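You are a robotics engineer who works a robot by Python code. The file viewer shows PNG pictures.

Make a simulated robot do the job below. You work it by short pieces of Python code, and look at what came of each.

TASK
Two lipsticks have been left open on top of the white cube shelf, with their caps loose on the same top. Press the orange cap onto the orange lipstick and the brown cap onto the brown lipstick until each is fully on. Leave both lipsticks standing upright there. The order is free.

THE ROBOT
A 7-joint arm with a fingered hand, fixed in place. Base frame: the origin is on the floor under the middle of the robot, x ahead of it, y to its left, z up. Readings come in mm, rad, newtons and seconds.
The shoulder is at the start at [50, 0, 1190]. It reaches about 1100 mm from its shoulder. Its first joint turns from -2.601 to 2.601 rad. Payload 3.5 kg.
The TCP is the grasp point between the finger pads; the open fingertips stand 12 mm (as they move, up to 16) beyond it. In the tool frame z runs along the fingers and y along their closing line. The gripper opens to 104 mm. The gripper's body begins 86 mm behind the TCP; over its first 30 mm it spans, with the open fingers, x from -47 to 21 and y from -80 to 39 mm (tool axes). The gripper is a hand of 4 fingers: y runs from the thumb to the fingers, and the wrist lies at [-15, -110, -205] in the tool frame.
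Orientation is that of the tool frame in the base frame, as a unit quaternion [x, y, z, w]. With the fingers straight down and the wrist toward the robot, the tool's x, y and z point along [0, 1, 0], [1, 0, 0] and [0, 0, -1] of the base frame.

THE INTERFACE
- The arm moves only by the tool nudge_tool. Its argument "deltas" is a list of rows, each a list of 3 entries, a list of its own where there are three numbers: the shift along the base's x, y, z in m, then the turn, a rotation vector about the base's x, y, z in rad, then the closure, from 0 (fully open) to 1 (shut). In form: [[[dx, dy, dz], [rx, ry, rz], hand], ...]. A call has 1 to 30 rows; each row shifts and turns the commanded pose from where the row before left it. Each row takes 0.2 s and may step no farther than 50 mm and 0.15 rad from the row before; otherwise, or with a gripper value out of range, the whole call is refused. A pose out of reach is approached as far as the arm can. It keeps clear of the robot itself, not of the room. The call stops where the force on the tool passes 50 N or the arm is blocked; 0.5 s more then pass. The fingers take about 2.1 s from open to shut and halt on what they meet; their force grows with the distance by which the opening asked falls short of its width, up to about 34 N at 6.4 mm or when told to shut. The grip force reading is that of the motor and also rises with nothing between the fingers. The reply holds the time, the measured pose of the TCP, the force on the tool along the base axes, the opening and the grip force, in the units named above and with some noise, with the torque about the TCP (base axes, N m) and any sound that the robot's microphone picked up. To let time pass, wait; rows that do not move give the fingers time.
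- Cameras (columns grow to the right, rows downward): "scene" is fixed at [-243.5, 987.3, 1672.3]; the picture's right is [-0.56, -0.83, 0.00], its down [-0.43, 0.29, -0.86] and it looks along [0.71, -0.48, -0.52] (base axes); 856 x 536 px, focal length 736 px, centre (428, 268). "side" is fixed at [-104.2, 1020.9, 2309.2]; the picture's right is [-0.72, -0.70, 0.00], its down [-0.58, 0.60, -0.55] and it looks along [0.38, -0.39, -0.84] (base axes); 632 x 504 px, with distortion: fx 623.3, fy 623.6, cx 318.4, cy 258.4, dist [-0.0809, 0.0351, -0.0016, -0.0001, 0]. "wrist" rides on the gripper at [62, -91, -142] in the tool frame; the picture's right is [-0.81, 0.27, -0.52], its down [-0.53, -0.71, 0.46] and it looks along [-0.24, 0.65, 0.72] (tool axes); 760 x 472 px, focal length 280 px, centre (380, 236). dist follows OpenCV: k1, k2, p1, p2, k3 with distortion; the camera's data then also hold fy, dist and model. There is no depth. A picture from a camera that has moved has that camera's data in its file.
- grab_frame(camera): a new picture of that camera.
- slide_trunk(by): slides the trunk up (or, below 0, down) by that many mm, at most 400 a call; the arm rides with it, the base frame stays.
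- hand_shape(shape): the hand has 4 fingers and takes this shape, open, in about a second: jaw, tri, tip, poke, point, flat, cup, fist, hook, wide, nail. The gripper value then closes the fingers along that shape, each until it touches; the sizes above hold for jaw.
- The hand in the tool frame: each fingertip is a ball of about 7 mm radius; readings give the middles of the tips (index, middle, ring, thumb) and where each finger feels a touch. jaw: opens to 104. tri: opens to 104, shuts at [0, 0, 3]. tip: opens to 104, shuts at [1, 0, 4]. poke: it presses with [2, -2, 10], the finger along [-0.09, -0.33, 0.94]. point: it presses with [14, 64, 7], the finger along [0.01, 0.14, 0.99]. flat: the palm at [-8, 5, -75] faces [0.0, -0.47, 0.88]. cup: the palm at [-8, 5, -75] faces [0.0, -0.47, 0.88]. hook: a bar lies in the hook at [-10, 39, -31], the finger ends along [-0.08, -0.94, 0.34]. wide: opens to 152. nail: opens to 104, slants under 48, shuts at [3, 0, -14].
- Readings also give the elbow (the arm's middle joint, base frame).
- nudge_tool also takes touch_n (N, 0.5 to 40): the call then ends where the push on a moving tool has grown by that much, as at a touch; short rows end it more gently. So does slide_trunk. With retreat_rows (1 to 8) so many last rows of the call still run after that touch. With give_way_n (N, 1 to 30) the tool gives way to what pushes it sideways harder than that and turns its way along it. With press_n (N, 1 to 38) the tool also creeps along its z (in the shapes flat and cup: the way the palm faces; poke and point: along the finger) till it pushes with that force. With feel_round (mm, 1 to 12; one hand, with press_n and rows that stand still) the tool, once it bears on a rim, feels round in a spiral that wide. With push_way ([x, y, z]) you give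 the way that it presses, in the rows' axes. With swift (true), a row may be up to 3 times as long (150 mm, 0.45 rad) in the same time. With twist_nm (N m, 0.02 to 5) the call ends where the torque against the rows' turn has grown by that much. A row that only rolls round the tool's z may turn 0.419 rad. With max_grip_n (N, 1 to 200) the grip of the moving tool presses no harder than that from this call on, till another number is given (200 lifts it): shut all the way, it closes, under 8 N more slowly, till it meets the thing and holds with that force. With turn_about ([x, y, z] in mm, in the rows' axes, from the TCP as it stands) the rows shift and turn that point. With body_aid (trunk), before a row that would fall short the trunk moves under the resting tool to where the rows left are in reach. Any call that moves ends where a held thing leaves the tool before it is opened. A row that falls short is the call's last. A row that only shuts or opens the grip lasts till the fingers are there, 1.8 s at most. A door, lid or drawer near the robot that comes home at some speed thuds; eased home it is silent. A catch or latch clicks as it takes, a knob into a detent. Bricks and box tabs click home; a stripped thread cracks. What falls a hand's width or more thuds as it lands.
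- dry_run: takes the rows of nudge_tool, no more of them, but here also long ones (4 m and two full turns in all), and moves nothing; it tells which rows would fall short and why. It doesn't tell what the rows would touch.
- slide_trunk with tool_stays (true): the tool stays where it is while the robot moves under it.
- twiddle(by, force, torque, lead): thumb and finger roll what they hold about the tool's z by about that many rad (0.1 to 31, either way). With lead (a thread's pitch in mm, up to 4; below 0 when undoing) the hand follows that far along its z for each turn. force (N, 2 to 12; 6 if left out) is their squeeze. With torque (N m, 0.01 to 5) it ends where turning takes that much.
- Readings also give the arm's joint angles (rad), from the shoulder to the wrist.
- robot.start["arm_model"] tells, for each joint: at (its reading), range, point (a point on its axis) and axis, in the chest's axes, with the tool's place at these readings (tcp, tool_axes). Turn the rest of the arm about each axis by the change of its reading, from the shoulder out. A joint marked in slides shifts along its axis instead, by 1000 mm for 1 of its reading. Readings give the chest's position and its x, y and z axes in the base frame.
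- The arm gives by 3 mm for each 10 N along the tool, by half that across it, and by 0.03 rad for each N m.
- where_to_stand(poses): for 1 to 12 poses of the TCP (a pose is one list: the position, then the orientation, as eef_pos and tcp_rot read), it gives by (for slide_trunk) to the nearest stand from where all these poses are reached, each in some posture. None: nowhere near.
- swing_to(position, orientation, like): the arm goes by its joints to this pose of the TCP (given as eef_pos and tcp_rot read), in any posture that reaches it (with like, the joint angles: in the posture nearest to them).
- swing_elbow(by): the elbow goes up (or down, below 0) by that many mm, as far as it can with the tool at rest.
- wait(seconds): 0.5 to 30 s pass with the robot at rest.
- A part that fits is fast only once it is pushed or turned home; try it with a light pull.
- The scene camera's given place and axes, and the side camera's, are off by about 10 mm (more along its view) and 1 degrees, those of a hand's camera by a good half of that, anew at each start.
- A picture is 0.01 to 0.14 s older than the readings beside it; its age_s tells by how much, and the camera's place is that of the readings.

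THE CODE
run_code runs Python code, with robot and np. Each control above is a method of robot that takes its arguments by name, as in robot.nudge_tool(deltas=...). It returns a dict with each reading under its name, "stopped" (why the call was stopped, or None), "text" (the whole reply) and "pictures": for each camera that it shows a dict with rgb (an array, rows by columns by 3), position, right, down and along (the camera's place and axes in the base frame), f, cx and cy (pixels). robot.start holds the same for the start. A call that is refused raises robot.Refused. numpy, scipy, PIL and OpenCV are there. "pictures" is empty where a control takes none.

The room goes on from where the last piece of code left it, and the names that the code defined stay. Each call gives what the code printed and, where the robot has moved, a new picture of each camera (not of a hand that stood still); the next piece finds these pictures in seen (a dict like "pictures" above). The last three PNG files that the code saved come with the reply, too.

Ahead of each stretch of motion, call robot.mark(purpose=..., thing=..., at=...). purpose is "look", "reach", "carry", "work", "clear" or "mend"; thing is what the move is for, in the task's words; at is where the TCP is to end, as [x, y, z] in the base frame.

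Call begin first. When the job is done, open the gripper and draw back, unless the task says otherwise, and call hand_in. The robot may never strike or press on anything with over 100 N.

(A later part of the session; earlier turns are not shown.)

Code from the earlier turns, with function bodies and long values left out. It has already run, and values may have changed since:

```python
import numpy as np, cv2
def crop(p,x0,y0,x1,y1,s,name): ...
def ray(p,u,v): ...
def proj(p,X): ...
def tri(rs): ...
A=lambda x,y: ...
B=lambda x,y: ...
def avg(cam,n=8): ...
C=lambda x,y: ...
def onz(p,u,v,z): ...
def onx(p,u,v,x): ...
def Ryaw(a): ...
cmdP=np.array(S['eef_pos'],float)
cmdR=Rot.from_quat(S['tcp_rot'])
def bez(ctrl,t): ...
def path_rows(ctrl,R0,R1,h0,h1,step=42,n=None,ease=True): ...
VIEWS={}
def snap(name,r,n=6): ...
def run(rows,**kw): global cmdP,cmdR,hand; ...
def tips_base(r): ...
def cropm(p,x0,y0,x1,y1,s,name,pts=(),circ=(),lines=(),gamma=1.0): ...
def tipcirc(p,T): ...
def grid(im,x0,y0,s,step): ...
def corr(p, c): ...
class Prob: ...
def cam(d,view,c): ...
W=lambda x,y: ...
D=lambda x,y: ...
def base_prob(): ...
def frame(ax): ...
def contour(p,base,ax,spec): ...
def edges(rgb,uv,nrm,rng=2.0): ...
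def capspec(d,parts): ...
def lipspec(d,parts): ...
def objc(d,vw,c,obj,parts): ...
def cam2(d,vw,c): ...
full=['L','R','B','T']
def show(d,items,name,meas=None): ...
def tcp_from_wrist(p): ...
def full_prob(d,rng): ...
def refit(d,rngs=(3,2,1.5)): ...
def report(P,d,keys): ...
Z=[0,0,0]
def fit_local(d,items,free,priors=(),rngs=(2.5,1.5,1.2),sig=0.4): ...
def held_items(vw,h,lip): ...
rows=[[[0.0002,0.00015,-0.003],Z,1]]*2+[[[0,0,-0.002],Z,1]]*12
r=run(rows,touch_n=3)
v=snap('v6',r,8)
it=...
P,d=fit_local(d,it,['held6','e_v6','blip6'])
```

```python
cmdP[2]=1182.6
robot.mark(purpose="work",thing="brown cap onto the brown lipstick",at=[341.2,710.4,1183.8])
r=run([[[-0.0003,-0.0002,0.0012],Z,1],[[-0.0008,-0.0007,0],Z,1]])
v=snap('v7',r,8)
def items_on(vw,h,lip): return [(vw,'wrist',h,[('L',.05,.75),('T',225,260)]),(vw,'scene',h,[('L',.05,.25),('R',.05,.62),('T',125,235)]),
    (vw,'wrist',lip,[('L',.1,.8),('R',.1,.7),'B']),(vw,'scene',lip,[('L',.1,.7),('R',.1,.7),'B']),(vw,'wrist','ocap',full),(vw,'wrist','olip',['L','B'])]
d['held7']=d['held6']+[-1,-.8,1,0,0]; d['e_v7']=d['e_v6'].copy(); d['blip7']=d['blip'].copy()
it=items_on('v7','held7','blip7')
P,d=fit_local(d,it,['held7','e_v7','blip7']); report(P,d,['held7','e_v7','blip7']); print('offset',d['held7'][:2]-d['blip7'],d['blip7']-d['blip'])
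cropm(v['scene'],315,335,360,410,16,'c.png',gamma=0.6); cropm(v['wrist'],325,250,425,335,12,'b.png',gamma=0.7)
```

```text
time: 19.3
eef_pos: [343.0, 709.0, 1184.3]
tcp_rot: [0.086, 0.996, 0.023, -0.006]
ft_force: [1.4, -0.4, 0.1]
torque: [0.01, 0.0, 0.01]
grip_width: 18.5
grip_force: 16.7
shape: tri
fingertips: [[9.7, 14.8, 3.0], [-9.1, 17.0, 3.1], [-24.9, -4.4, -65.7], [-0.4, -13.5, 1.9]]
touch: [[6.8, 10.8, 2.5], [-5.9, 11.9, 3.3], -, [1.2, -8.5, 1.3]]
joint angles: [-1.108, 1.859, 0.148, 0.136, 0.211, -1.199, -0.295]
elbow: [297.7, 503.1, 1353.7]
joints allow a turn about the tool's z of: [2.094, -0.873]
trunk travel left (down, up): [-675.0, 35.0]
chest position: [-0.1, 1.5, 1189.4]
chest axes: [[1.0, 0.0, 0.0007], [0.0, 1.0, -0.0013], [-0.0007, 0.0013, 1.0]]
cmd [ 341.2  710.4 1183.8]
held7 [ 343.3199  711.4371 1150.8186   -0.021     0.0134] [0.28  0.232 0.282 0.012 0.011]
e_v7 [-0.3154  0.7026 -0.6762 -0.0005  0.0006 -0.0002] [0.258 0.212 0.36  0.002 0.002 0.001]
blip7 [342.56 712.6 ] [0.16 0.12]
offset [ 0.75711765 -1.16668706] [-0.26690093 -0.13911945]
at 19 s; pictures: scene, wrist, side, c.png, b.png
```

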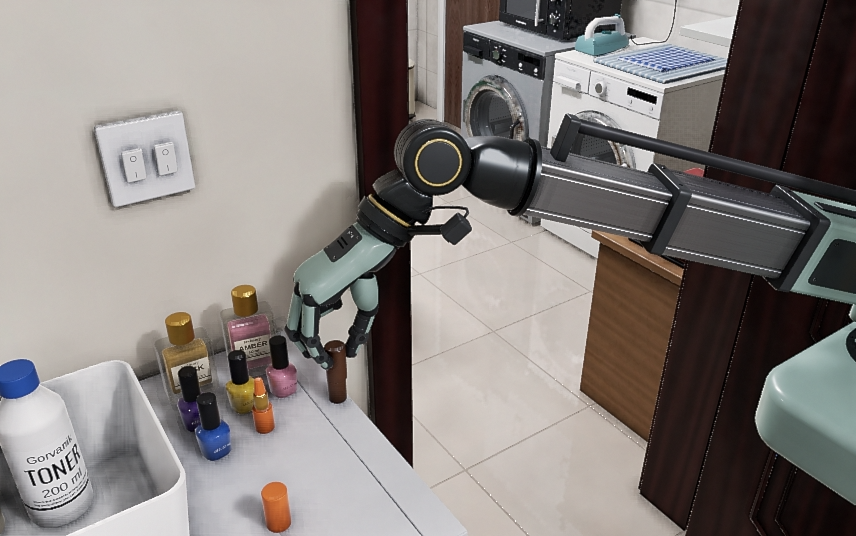

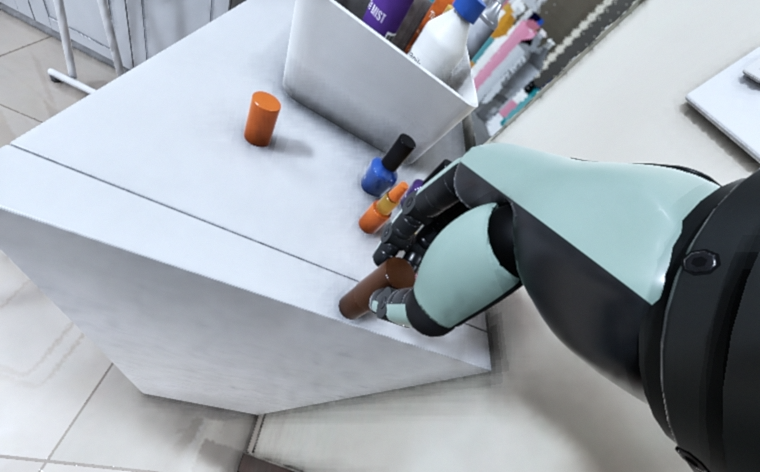

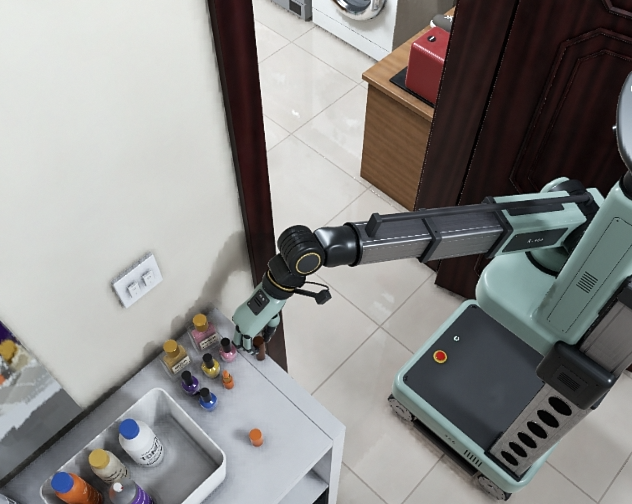

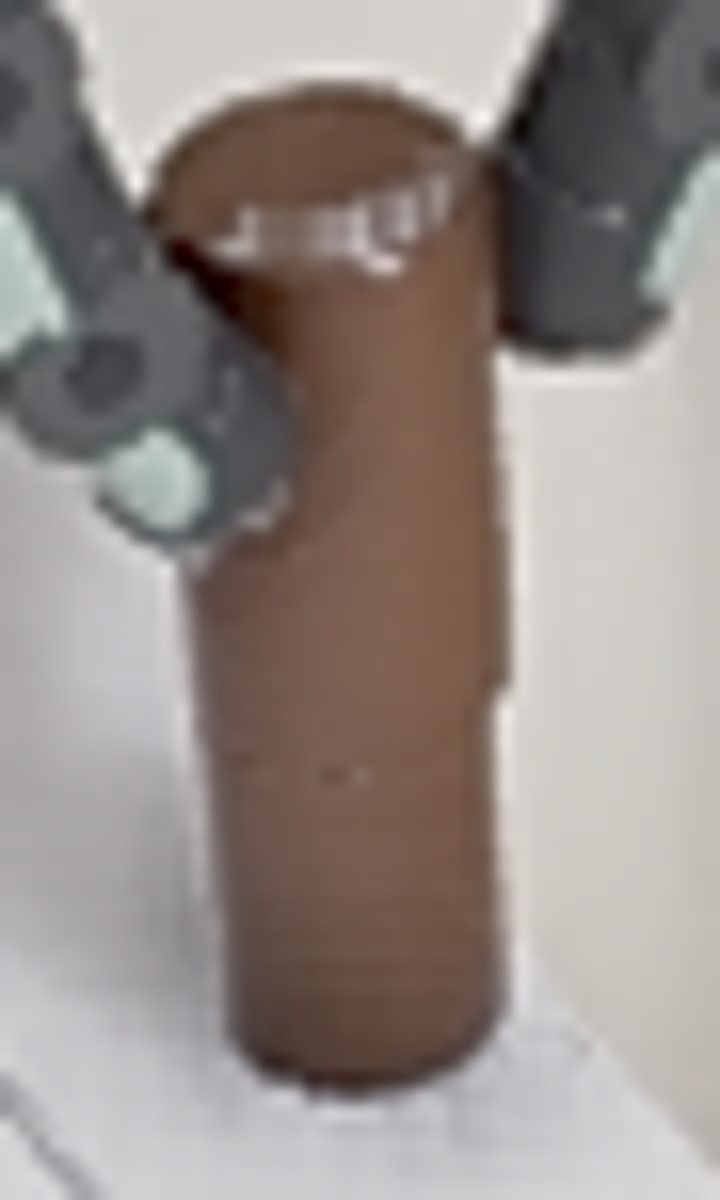

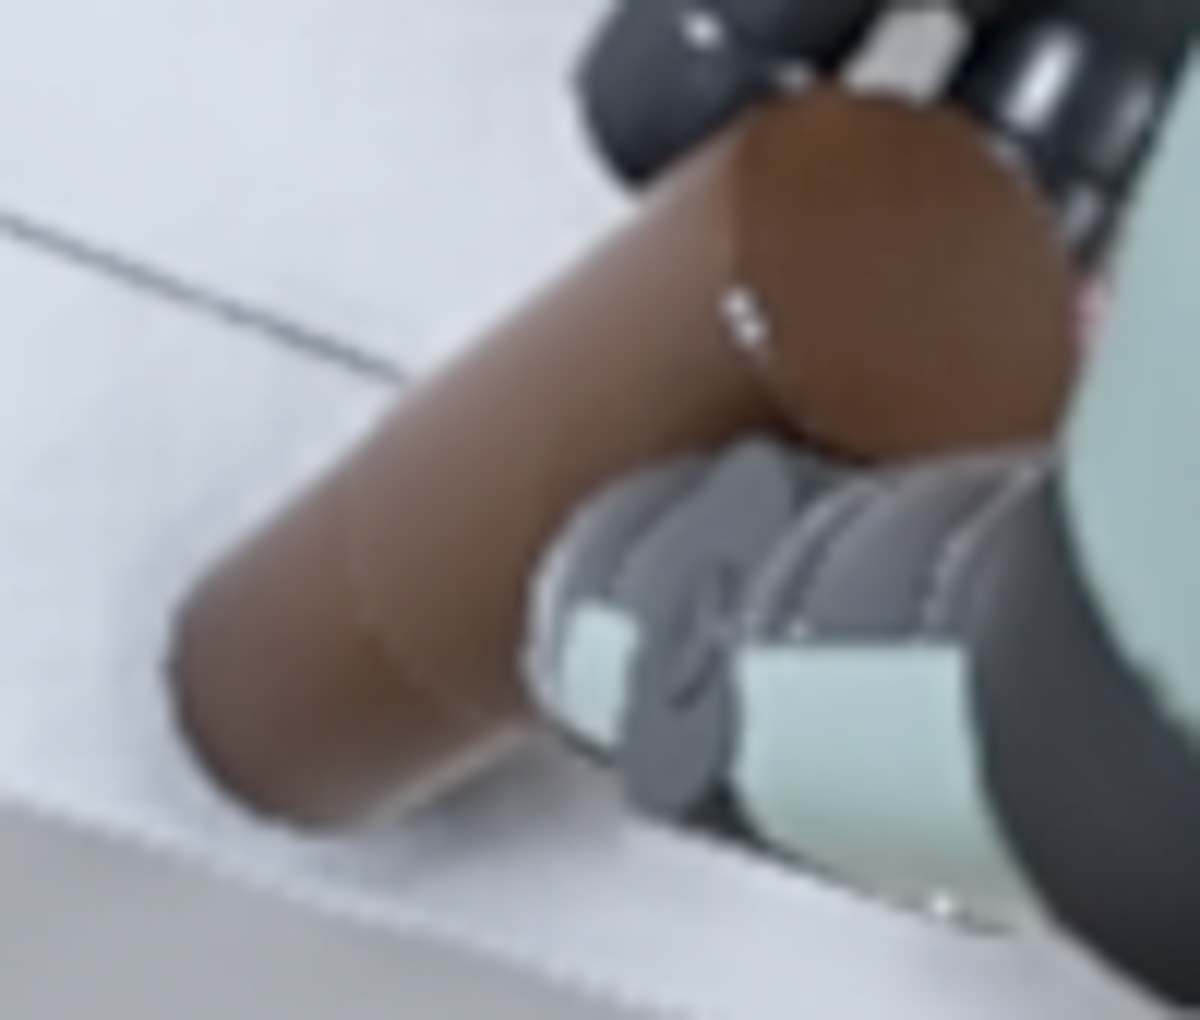

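```python
robot.mark(purpose="work",thing="brown cap onto the brown lipstick",at=[341.2,710.5,1180])
r=run([[[-0.0003,0.0001,-0.0005],Z,1]]+[[Z,Z,1]]*5,press_n=12,push_way=[0,0,-1])
v=snap('v8',r,8)
cropm(v['scene'],315,335,360,410,16,'c.png',gamma=0.6); cropm(v['wrist'],325,250,425,335,12,'b.png',gamma=0.7)
```

```text
time: 20.8
eef_pos: [342.1, 708.0, 1180.7]
tcp_rot: [0.085, 0.996, 0.026, -0.006]
ft_force: [-0.3, -0.1, 12.4]
mean force: [-0.1, 0.05, 10.95]
torque: [0.03, -0.02, 0.02]
grip_width: 19.8
grip_force: 18.4
shape: tri
fingertips: [[9.7, 15.4, 3.1], [-10.0, 14.5, 1.5], [-24.9, -4.4, -65.7], [0.5, -13.8, 1.6]]
touch: [[6.4, 10.9, 2.7], [-7.2, 11.7, 2.1], -, [0.0, -9.1, 1.4]]
joint angles: [-1.11, 1.854, 0.148, 0.134, 0.213, -1.19, -0.295]
elbow: [300.2, 502.1, 1355.1]
joints allow a turn about the tool's z of: [2.094, -0.873]
trunk travel left (down, up): [-675.0, 35.0]
chest position: [-1.5, 0.1, 1189.6]
chest axes: [[1.0, 0.0, 0.0012], [0.0, 1.0, -0.0005], [-0.0012, 0.0005, 1.0]]
heard: snap
cmd [ 340.9  710.5 1183.3]
at 21 s; pictures: scene, wrist, side, c.png, b.png
```

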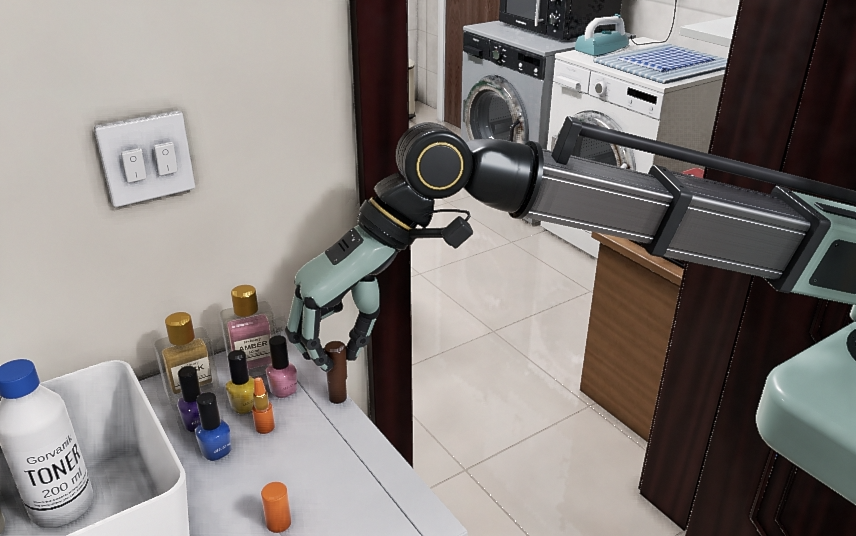

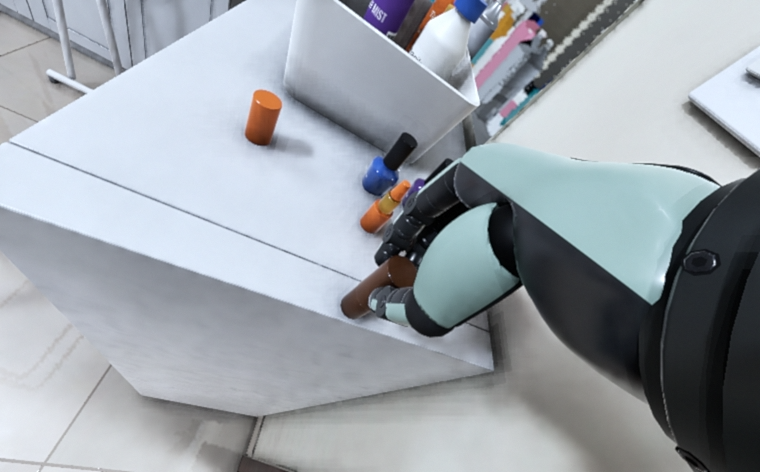

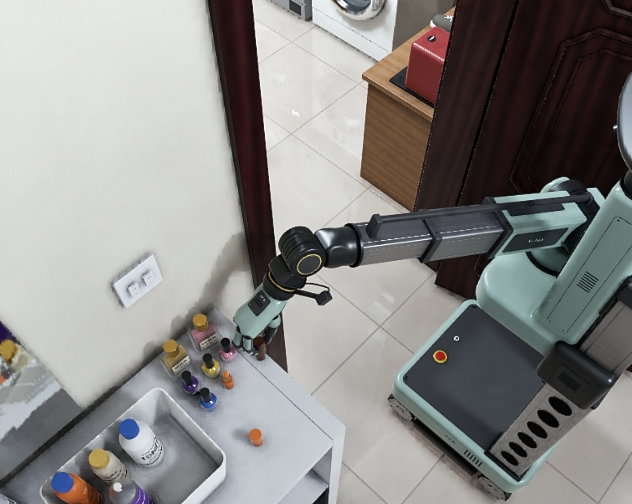

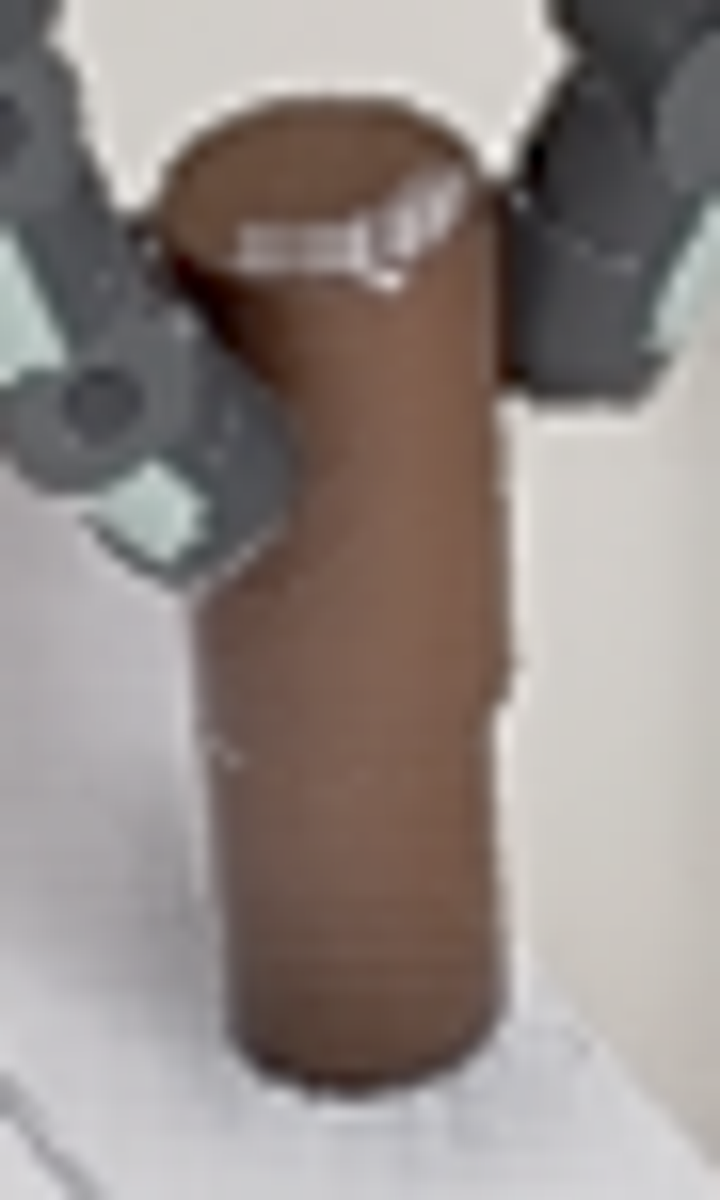

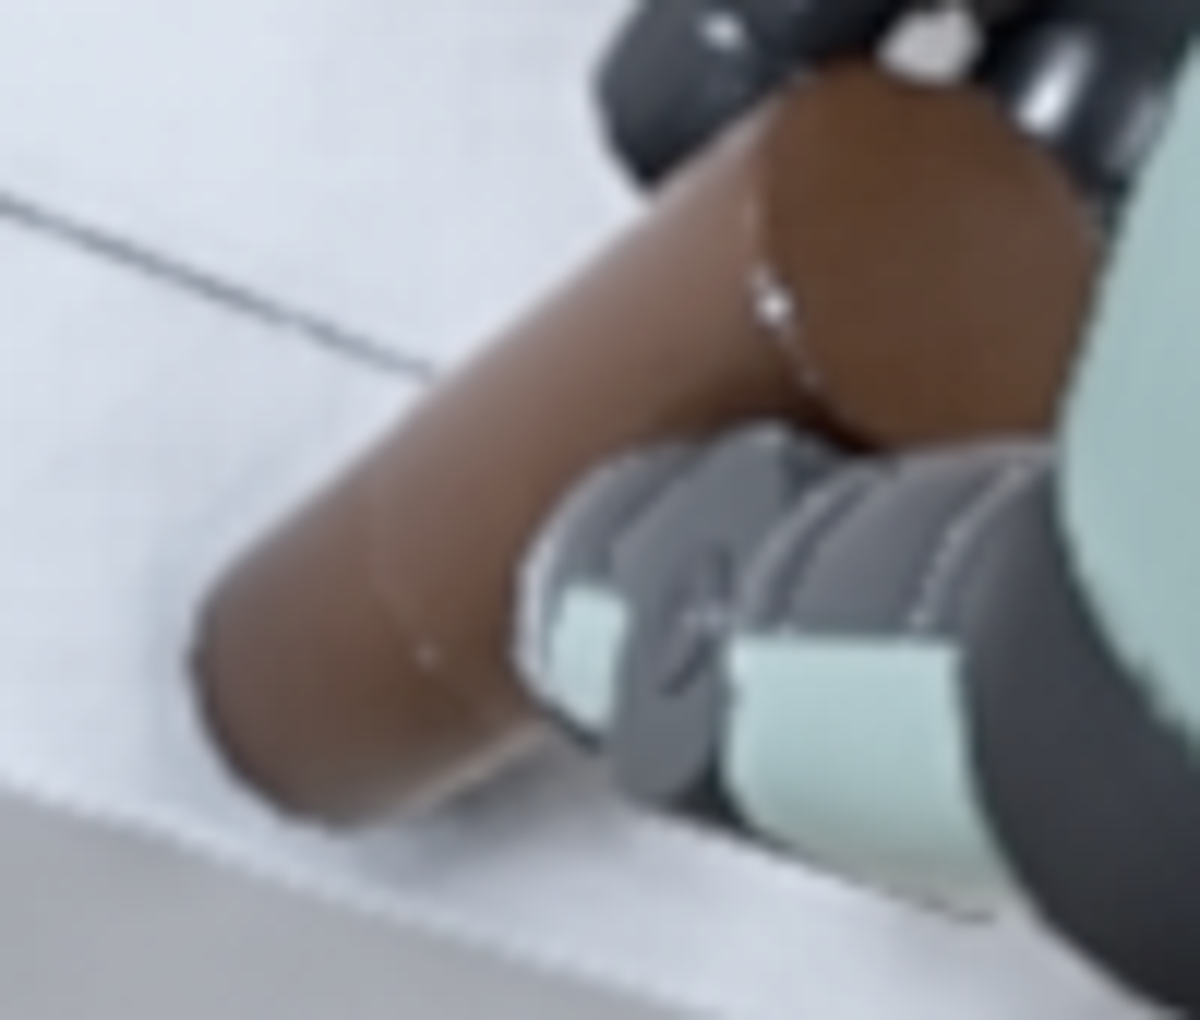

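```python
robot.mark(purpose="clear",thing="brown lipstick",at=[341,711,1214])
r=run([[[0,0,0.0035],Z,1],[Z,Z,0.78],[Z,Z,0.70],[[0,0,0.002],Z,0.6],[[0,0,0.008],Z,0.6],[[0,0,0.013],Z,0.6],[[0,0,0.012],Z,0.6]])
cmdP[2]=r['eef_pos'][2]-1.0
v=snap('v9',r,8)
cropm(v['scene'],315,335,360,410,16,'c.png',gamma=0.6); cropm(v['wrist'],300,230,440,360,8,'b.png',gamma=0.7)
cs=cam(d,'v2','scene'); csd=cam(d,'v2','side'); cw=cam2(d,'v1','wrist')
print('bin near',tri([ray(cs,185,478),ray(csd,*C(449,918))]),'far',tri([ray(cs,122,362),ray(csd,*C(316,776))]))
print('bin rim from wrist',onz(cw,*W(690,105),1230).round(),onz(cw,*W(900,265),1230).round())
print('knuckle',[onx(cs,297,436,x).round() for x in(235,245,255)],tri([ray(cs,297,436),ray(csd,260,405)]))
```

```text
time: 23.4
eef_pos: [342.4, 707.8, 1214.5]
tcp_rot: [0.085, 0.996, 0.023, -0.006]
ft_force: [0.3, -0.5, -0.1]
torque: [-0.01, 0.0, 0.0]
grip_width: 41.2
grip_force: 0.1
shape: tri
fingertips: [[8.6, 28.1, 3.9], [-9.3, 28.0, 3.8], [-25.1, -7.4, -55.7], [0.6, -28.8, 2.9]]
joint angles: [-1.11, 1.902, 0.152, 0.14, 0.208, -1.241, -0.284]
elbow: [298.1, 499.5, 1384.4]
joints allow a turn about the tool's z of: [1.92, -0.873]
trunk travel left (down, up): [-675.0, 35.0]
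chest position: [-0.2, 1.1, 1189.2]
chest axes: [[1.0, 0.0, 0.0007], [0.0, 1.0, -0.0013], [-0.0007, 0.0013, 1.0]]
cmd [ 340.9  710.5 1221.8]
bin near (array([ 205.53328206,  914.59395288, 1234.43428841]), [2.2, 2.2]) far (array([ 392.59283068,  914.30979603, 1227.44132738]), [0.3, 0.3])
bin rim from wrist [ 215.  918. 1230.] [ 314.  914. 1230.]
knuckle [array([ 235.,  806., 1199.]), array([ 245.,  802., 1189.]), array([ 255.,  799., 1179.])] (array([ 247.94710255,  799.59609635, 1185.76904242]), [1.7, 1.7])
at 23 s; pictures: scene, wrist, side, c.png, b.png
```

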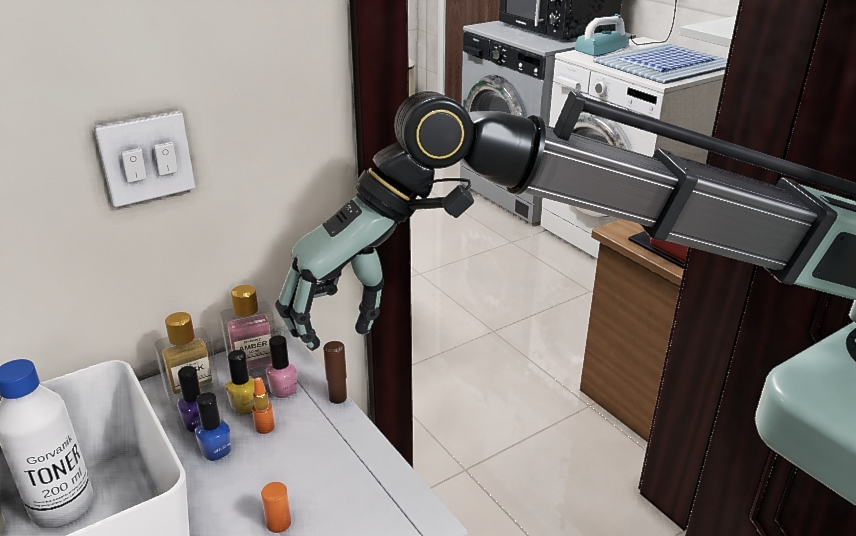

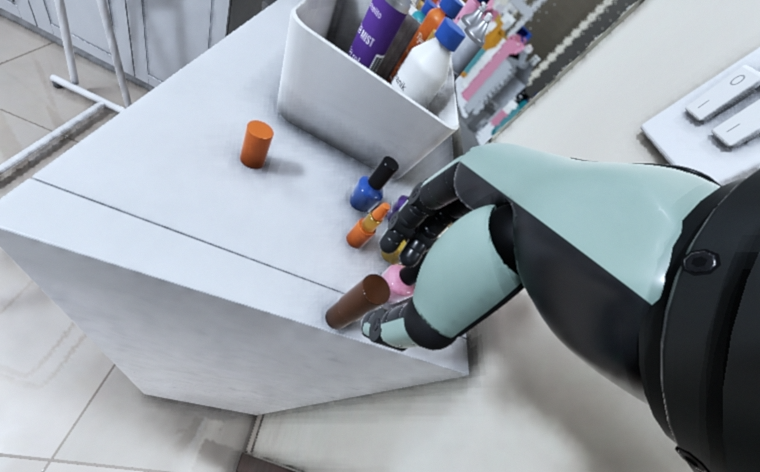

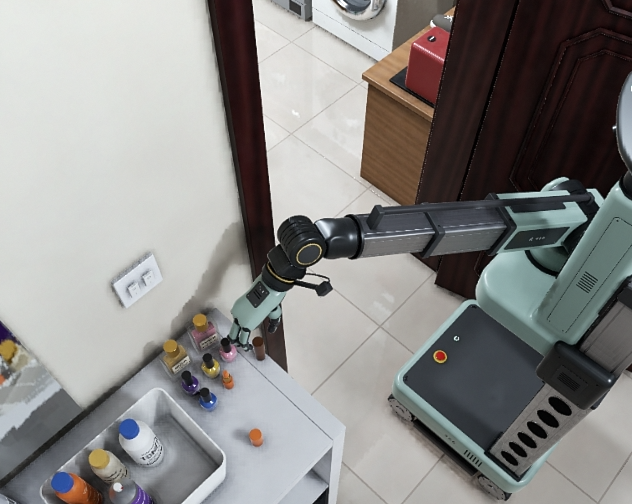

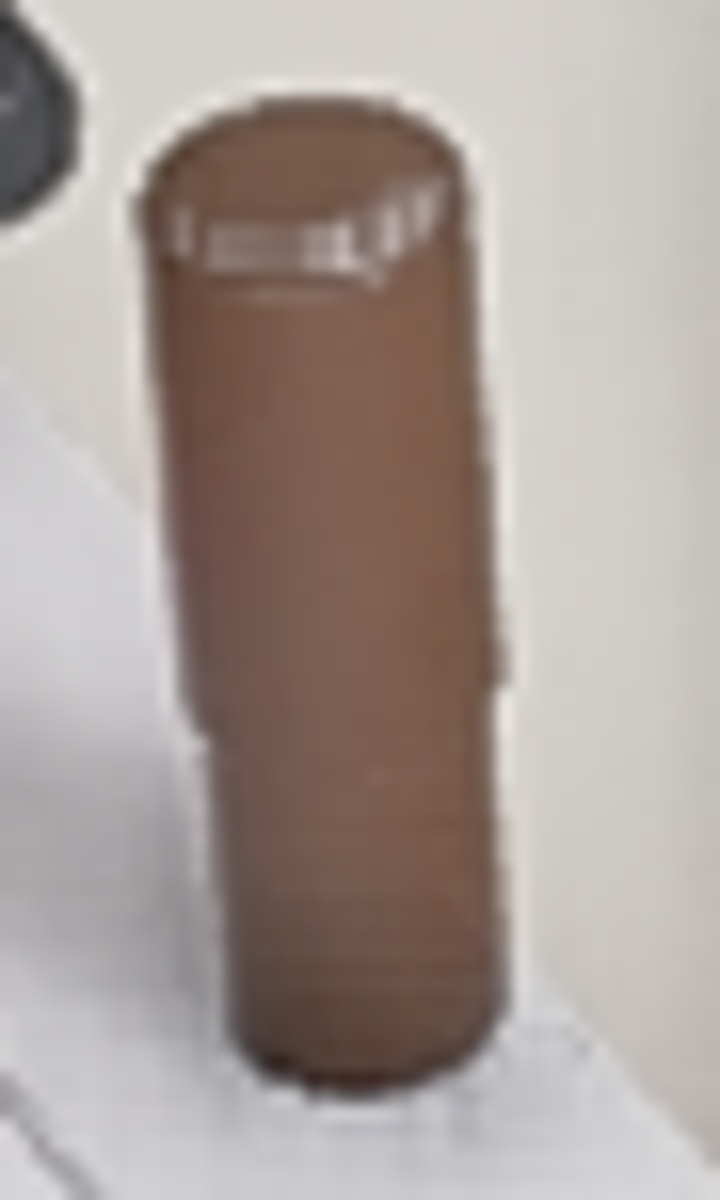

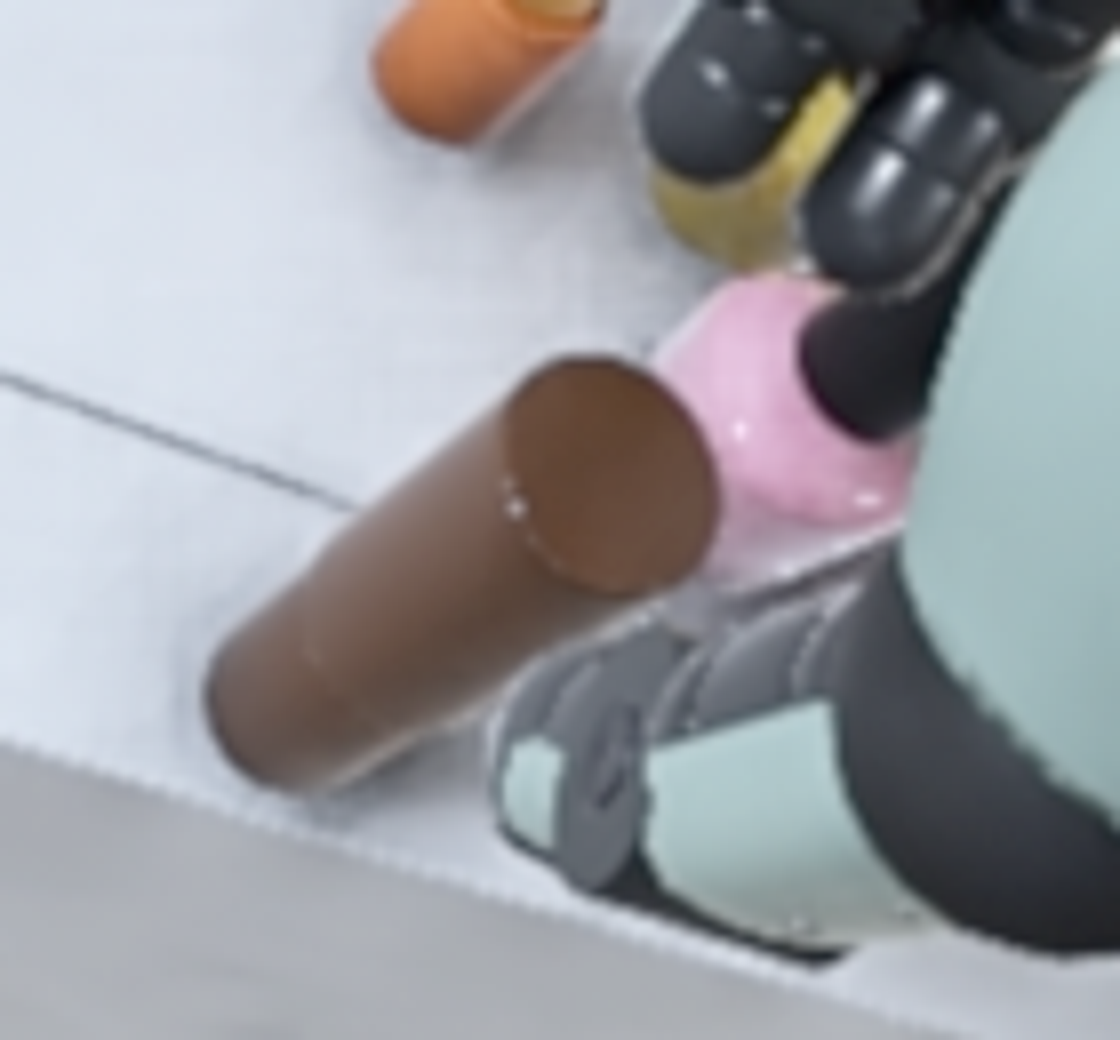

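```python
OBST={'ocap':(219.1,839.4,11.2,1163.5),'olip':(343.7,799.5,10,1186.5),'blip':(342.8,712.7,11.2,1193.6),'blue':(340.5,854.2,8.5,1190.5),'yel':(391.5,803.5,8.5,1189),'pink':(390.5,756.7,8.5,1189.5)}
def clear(Q,R,tips,skip=()):
    out={}
    Qf=np.concatenate([np.linspace(a,b,10) for a,b in zip(Q[:-1],Q[1:])])
    for k,(x,y,rr,zt) in OBST.items():
        if k in skip: continue
        m=1e9
        for t in tips:
            X=Qf+R.apply(t); dh=np.clip(np.hypot(X[:,0]-x,X[:,1]-y)-rr,0,None); dz=np.clip(X[:,2]-zt,0,None); m=min(m,(np.hypot(dh,dz)-7).min())
        out[k]=round(float(m),1)
    return out
goal=[218.2,838.4,1153]
rows,Q=path_rows([cmdP,[290,745,1230],[218.2,838.4,1222],[218.2,838.4,1210],goal],cmdR,cmdR,0.6,0.6,n=12)
print(Q.round(1)); cl=clear(Q,cmdR,r['fingertips']); print(cl)
assert min(cl.values())>6
robot.mark(purpose="reach",thing="orange cap",at=goal)
r=run(rows); v=snap('v10',r,8)
d['e_v10']=np.zeros(6)
it=[('v10','wrist','ocap',['L','R','B',('T',110,160),('T',215,250)])]
T=tips_base(r); cw=cam(d,'v10','wrist'); cs=cam(d,'v10','scene')
show(d,it,'a.png')
cropm(cw,310,200,490,360,6,'b.png',circ=tipcirc(cw,T),gamma=0.6)
cropm(cs,170,400,340,536,7,'c.png',circ=tipcirc(cs,T),gamma=0.6)
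print(tcp_from_wrist(v['wrist'])[0])
```

```text
[[ 340.9  710.5 1213.5]
 [ 334.8  714.9 1215.3]
 [ 323.   724.4 1218.1]
 [ 306.7  739.1 1220.6]
 [ 291.1  754.6 1221.7]
 [ 275.9  770.7 1221.7]
 [ 261.2  787.  1220.4]
 [ 246.9  803.5 1217.2]
 [ 233.3  819.6 1210.7]
 [ 222.7  832.8 1197. ]
 [ 218.6  837.9 1176.2]
 [ 218.2  838.4 1160.7]
 [ 218.2  838.4 1153. ]]
{'ocap': 10.0, 'olip': 36.9, 'blip': 16.1, 'blue': 66.1, 'yel': 64.1, 'pink': 31.7}
time: 26.3
eef_pos: [220.7, 836.9, 1153.7]
tcp_rot: [0.085, 0.996, 0.023, -0.006]
ft_force: [1.2, 0.8, 0.1]
torque: [0.0, -0.01, -0.01]
grip_width: 41.1
grip_force: 0.0
shape: tri
fingertips: [[8.6, 28.1, 3.9], [-9.3, 28.0, 3.8], [-25.1, -7.4, -55.7], [0.6, -28.8, 2.9]]
joint angles: [-1.337, 1.792, 0.182, 0.171, 0.059, -1.103, -0.065]
elbow: [197.0, 619.0, 1332.2]
joints allow a turn about the tool's z of: [1.745, -1.222]
trunk travel left (down, up): [-675.0, 35.0]
chest position: [-0.4, 1.3, 1189.2]
chest axes: [[1.0, 0.0, 0.0009], [0.0, 1.0, -0.0015], [-0.0009, 0.0015, 1.0]]
cmd [ 218.2  838.4 1153. ]
[ 218.19660102  834.80822847 1152.82091726]
at 26 s; pictures: scene, wrist, side, a.png, b.png, c.png
```

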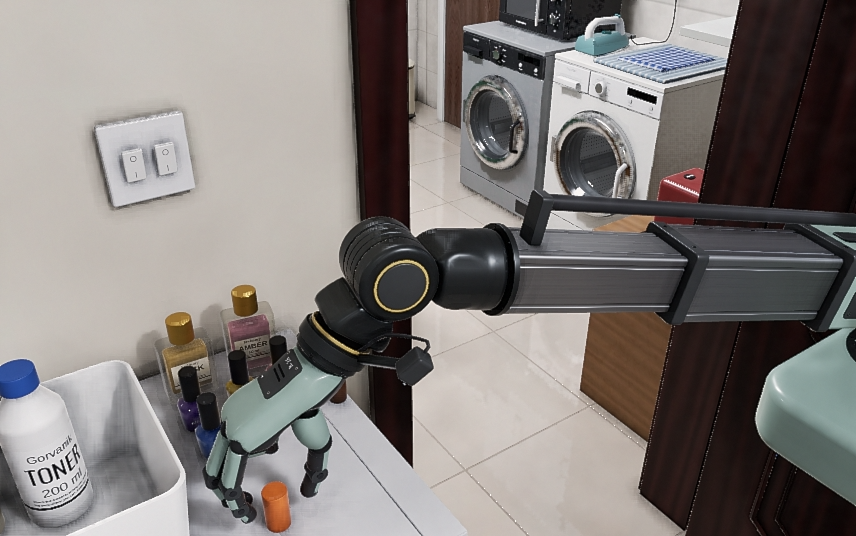

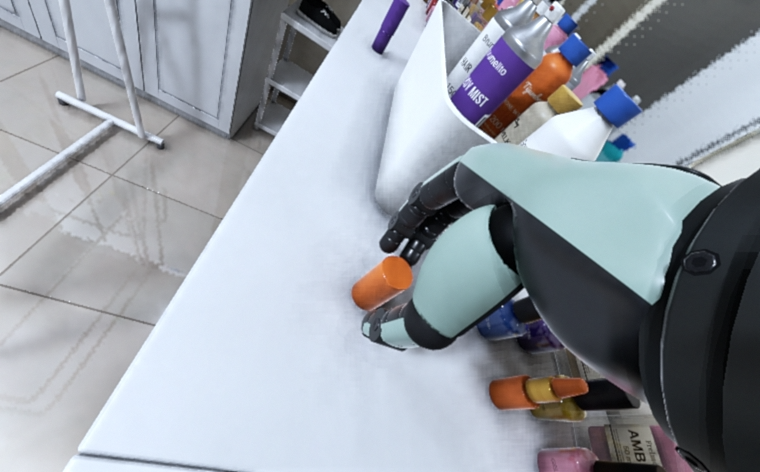

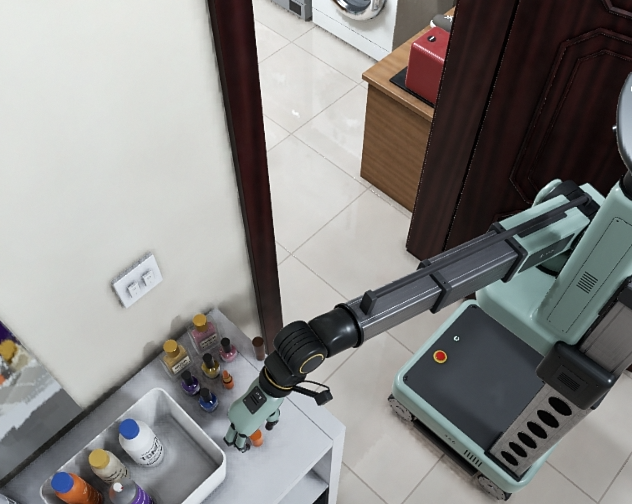

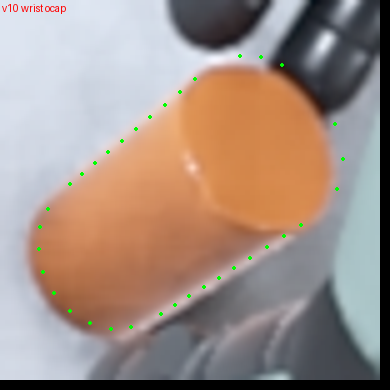

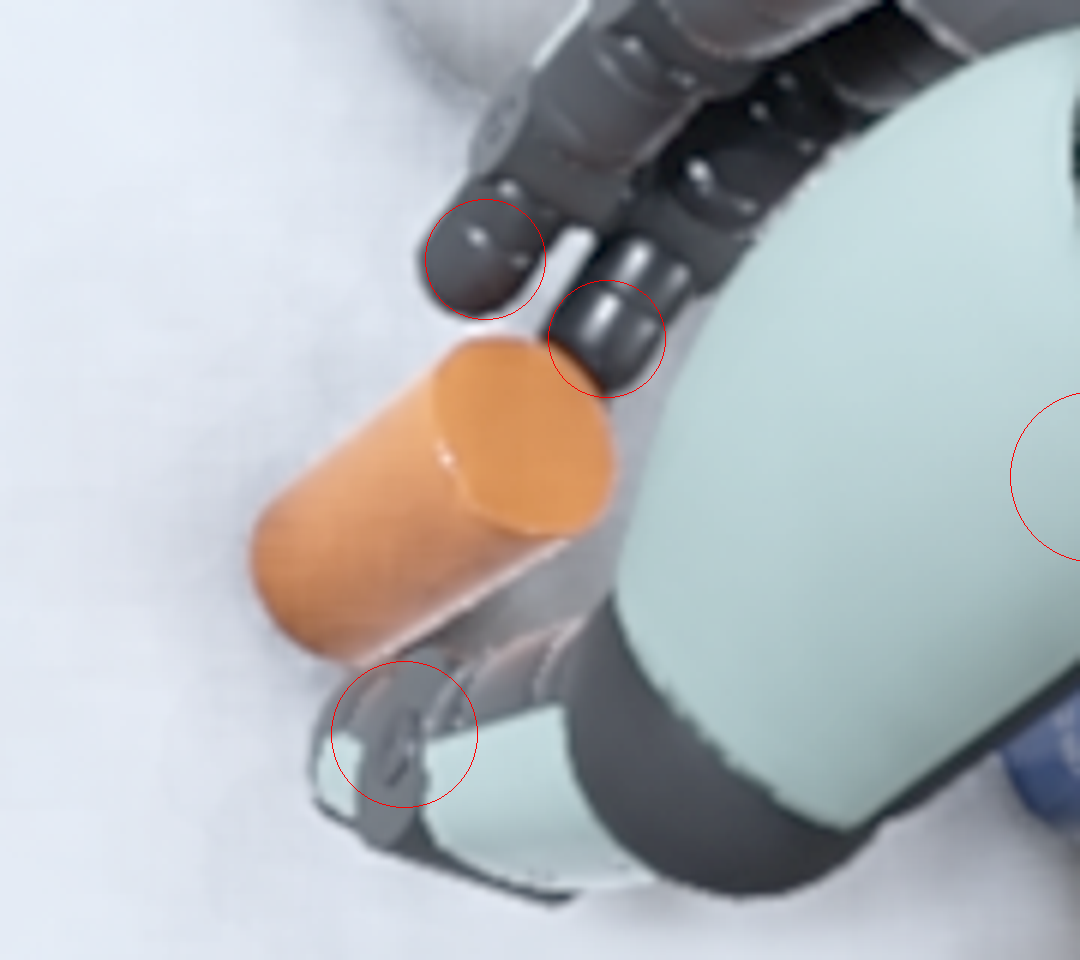

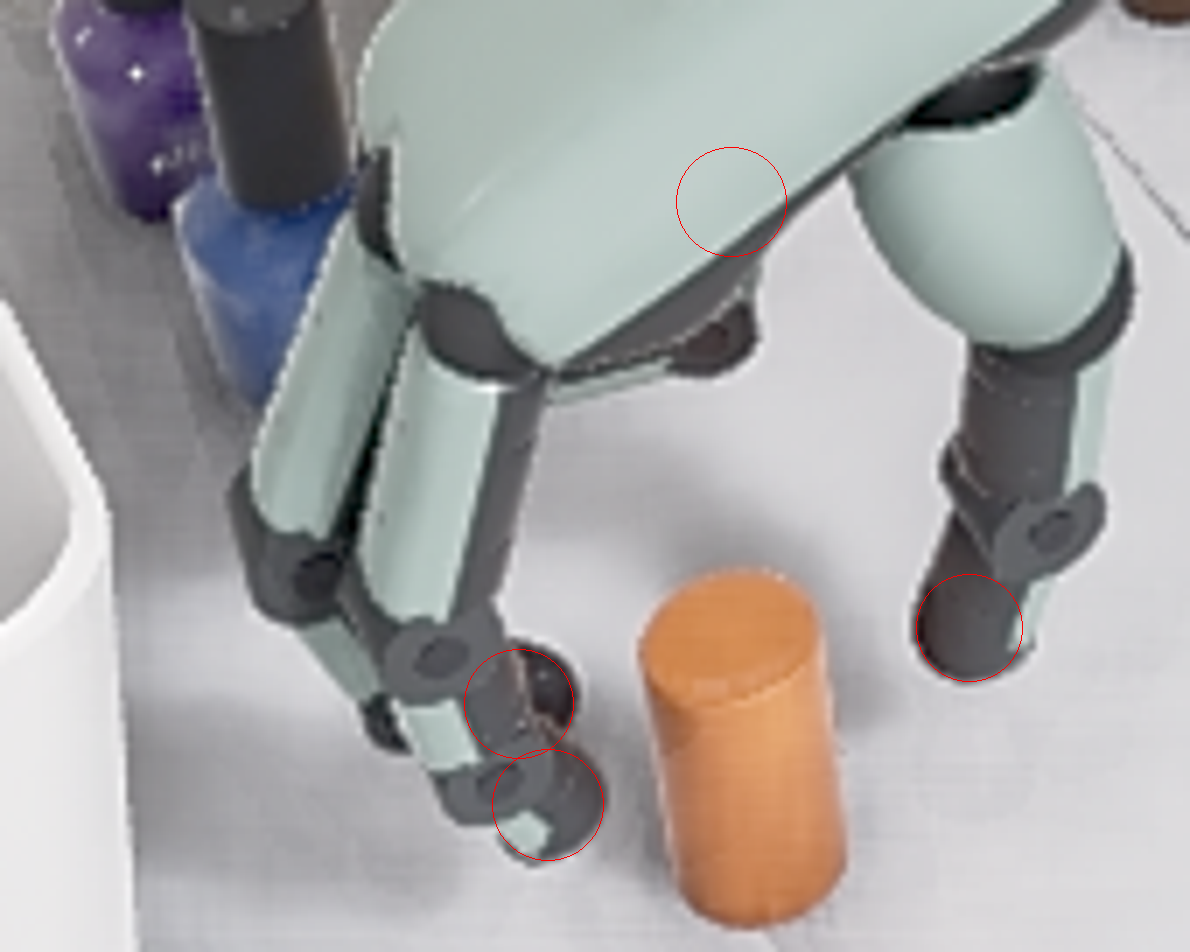

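```python
robot.mark(purpose="reach",thing="orange cap",at=[217.5,839.2,1153])
r=run([[[-0.0005,0.0005,0],Z,0.66],[[-0.0002,0.0003,0],Z,0.72],[Z,Z,0.77],[Z,Z,0.82],[Z,Z,1.0]],max_grip_n=18)
v=snap('v11',r,8)
d['held11']=np.r_[d['ocap'],1121,0,0]; d['e_v11']=np.zeros(6)
it=[('v11','wrist','held11',[('L',.05,.75),('B',-70,45),('T',225,260)]),('v11','scene','held11',[('L',.02,.15),('R',.05,.7),'B',('T',120,235)]),
('v11','wrist','olip',['L',('R',.1,.8),'B','SL','CL'])]
P,d=fit_local(d,it,['held11','e_v11']); report(P,d,['held11','e_v11'])
show(d,it,'a.png',P.meas)
cropm(v['wrist'],325,240,425,335,10,'b.png',gamma=0.7); cropm(v['scene'],235,465,315,536,12,'c.png',gamma=0.7)
```

```text
time: 29.0
eef_pos: [219.7, 838.5, 1155.7]
tcp_rot: [0.085, 0.996, 0.023, -0.006]
ft_force: [0.6, -0.1, 0.0]
mean force: [-0.29, -0.18, 0.15]
torque: [0.01, 0.03, -0.01]
grip_width: 20.5
grip_force: 12.5
shape: tri
fingertips: [[7.9, 16.2, 3.7], [-8.8, 15.5, 4.1], [-24.6, -5.2, -63.8], [0.1, -13.6, 2.0]]
touch: [[7.0, 12.2, 3.1], [-6.2, 12.0, 3.1], -, [0.6, -8.7, 2.7]]
joint angles: [-1.34, 1.792, 0.183, 0.171, 0.058, -1.103, -0.061]
elbow: [197.1, 619.5, 1333.5]
joints allow a turn about the tool's z of: [1.745, -1.222]
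trunk travel left (down, up): [-675.0, 35.0]
chest position: [-0.4, 1.3, 1189.2]
chest axes: [[1.0, 0.0, 0.0009], [0.0, 1.0, -0.0015], [-0.0009, 0.0015, 1.0]]
cmd [ 217.5  839.2 1153. ]
held11 [ 219.3044  838.9897 1121.0293   -0.0079    0.0287] [0.413 0.178 0.473 0.008 0.006]
e_v11 [-0.7876 -0.4076 -0.5081  0.0024  0.0019 -0.0028] [0.421 0.278 0.547 0.002 0.002 0.003]
at 29 s; pictures: scene, wrist, side, a.png, b.png, c.png
```

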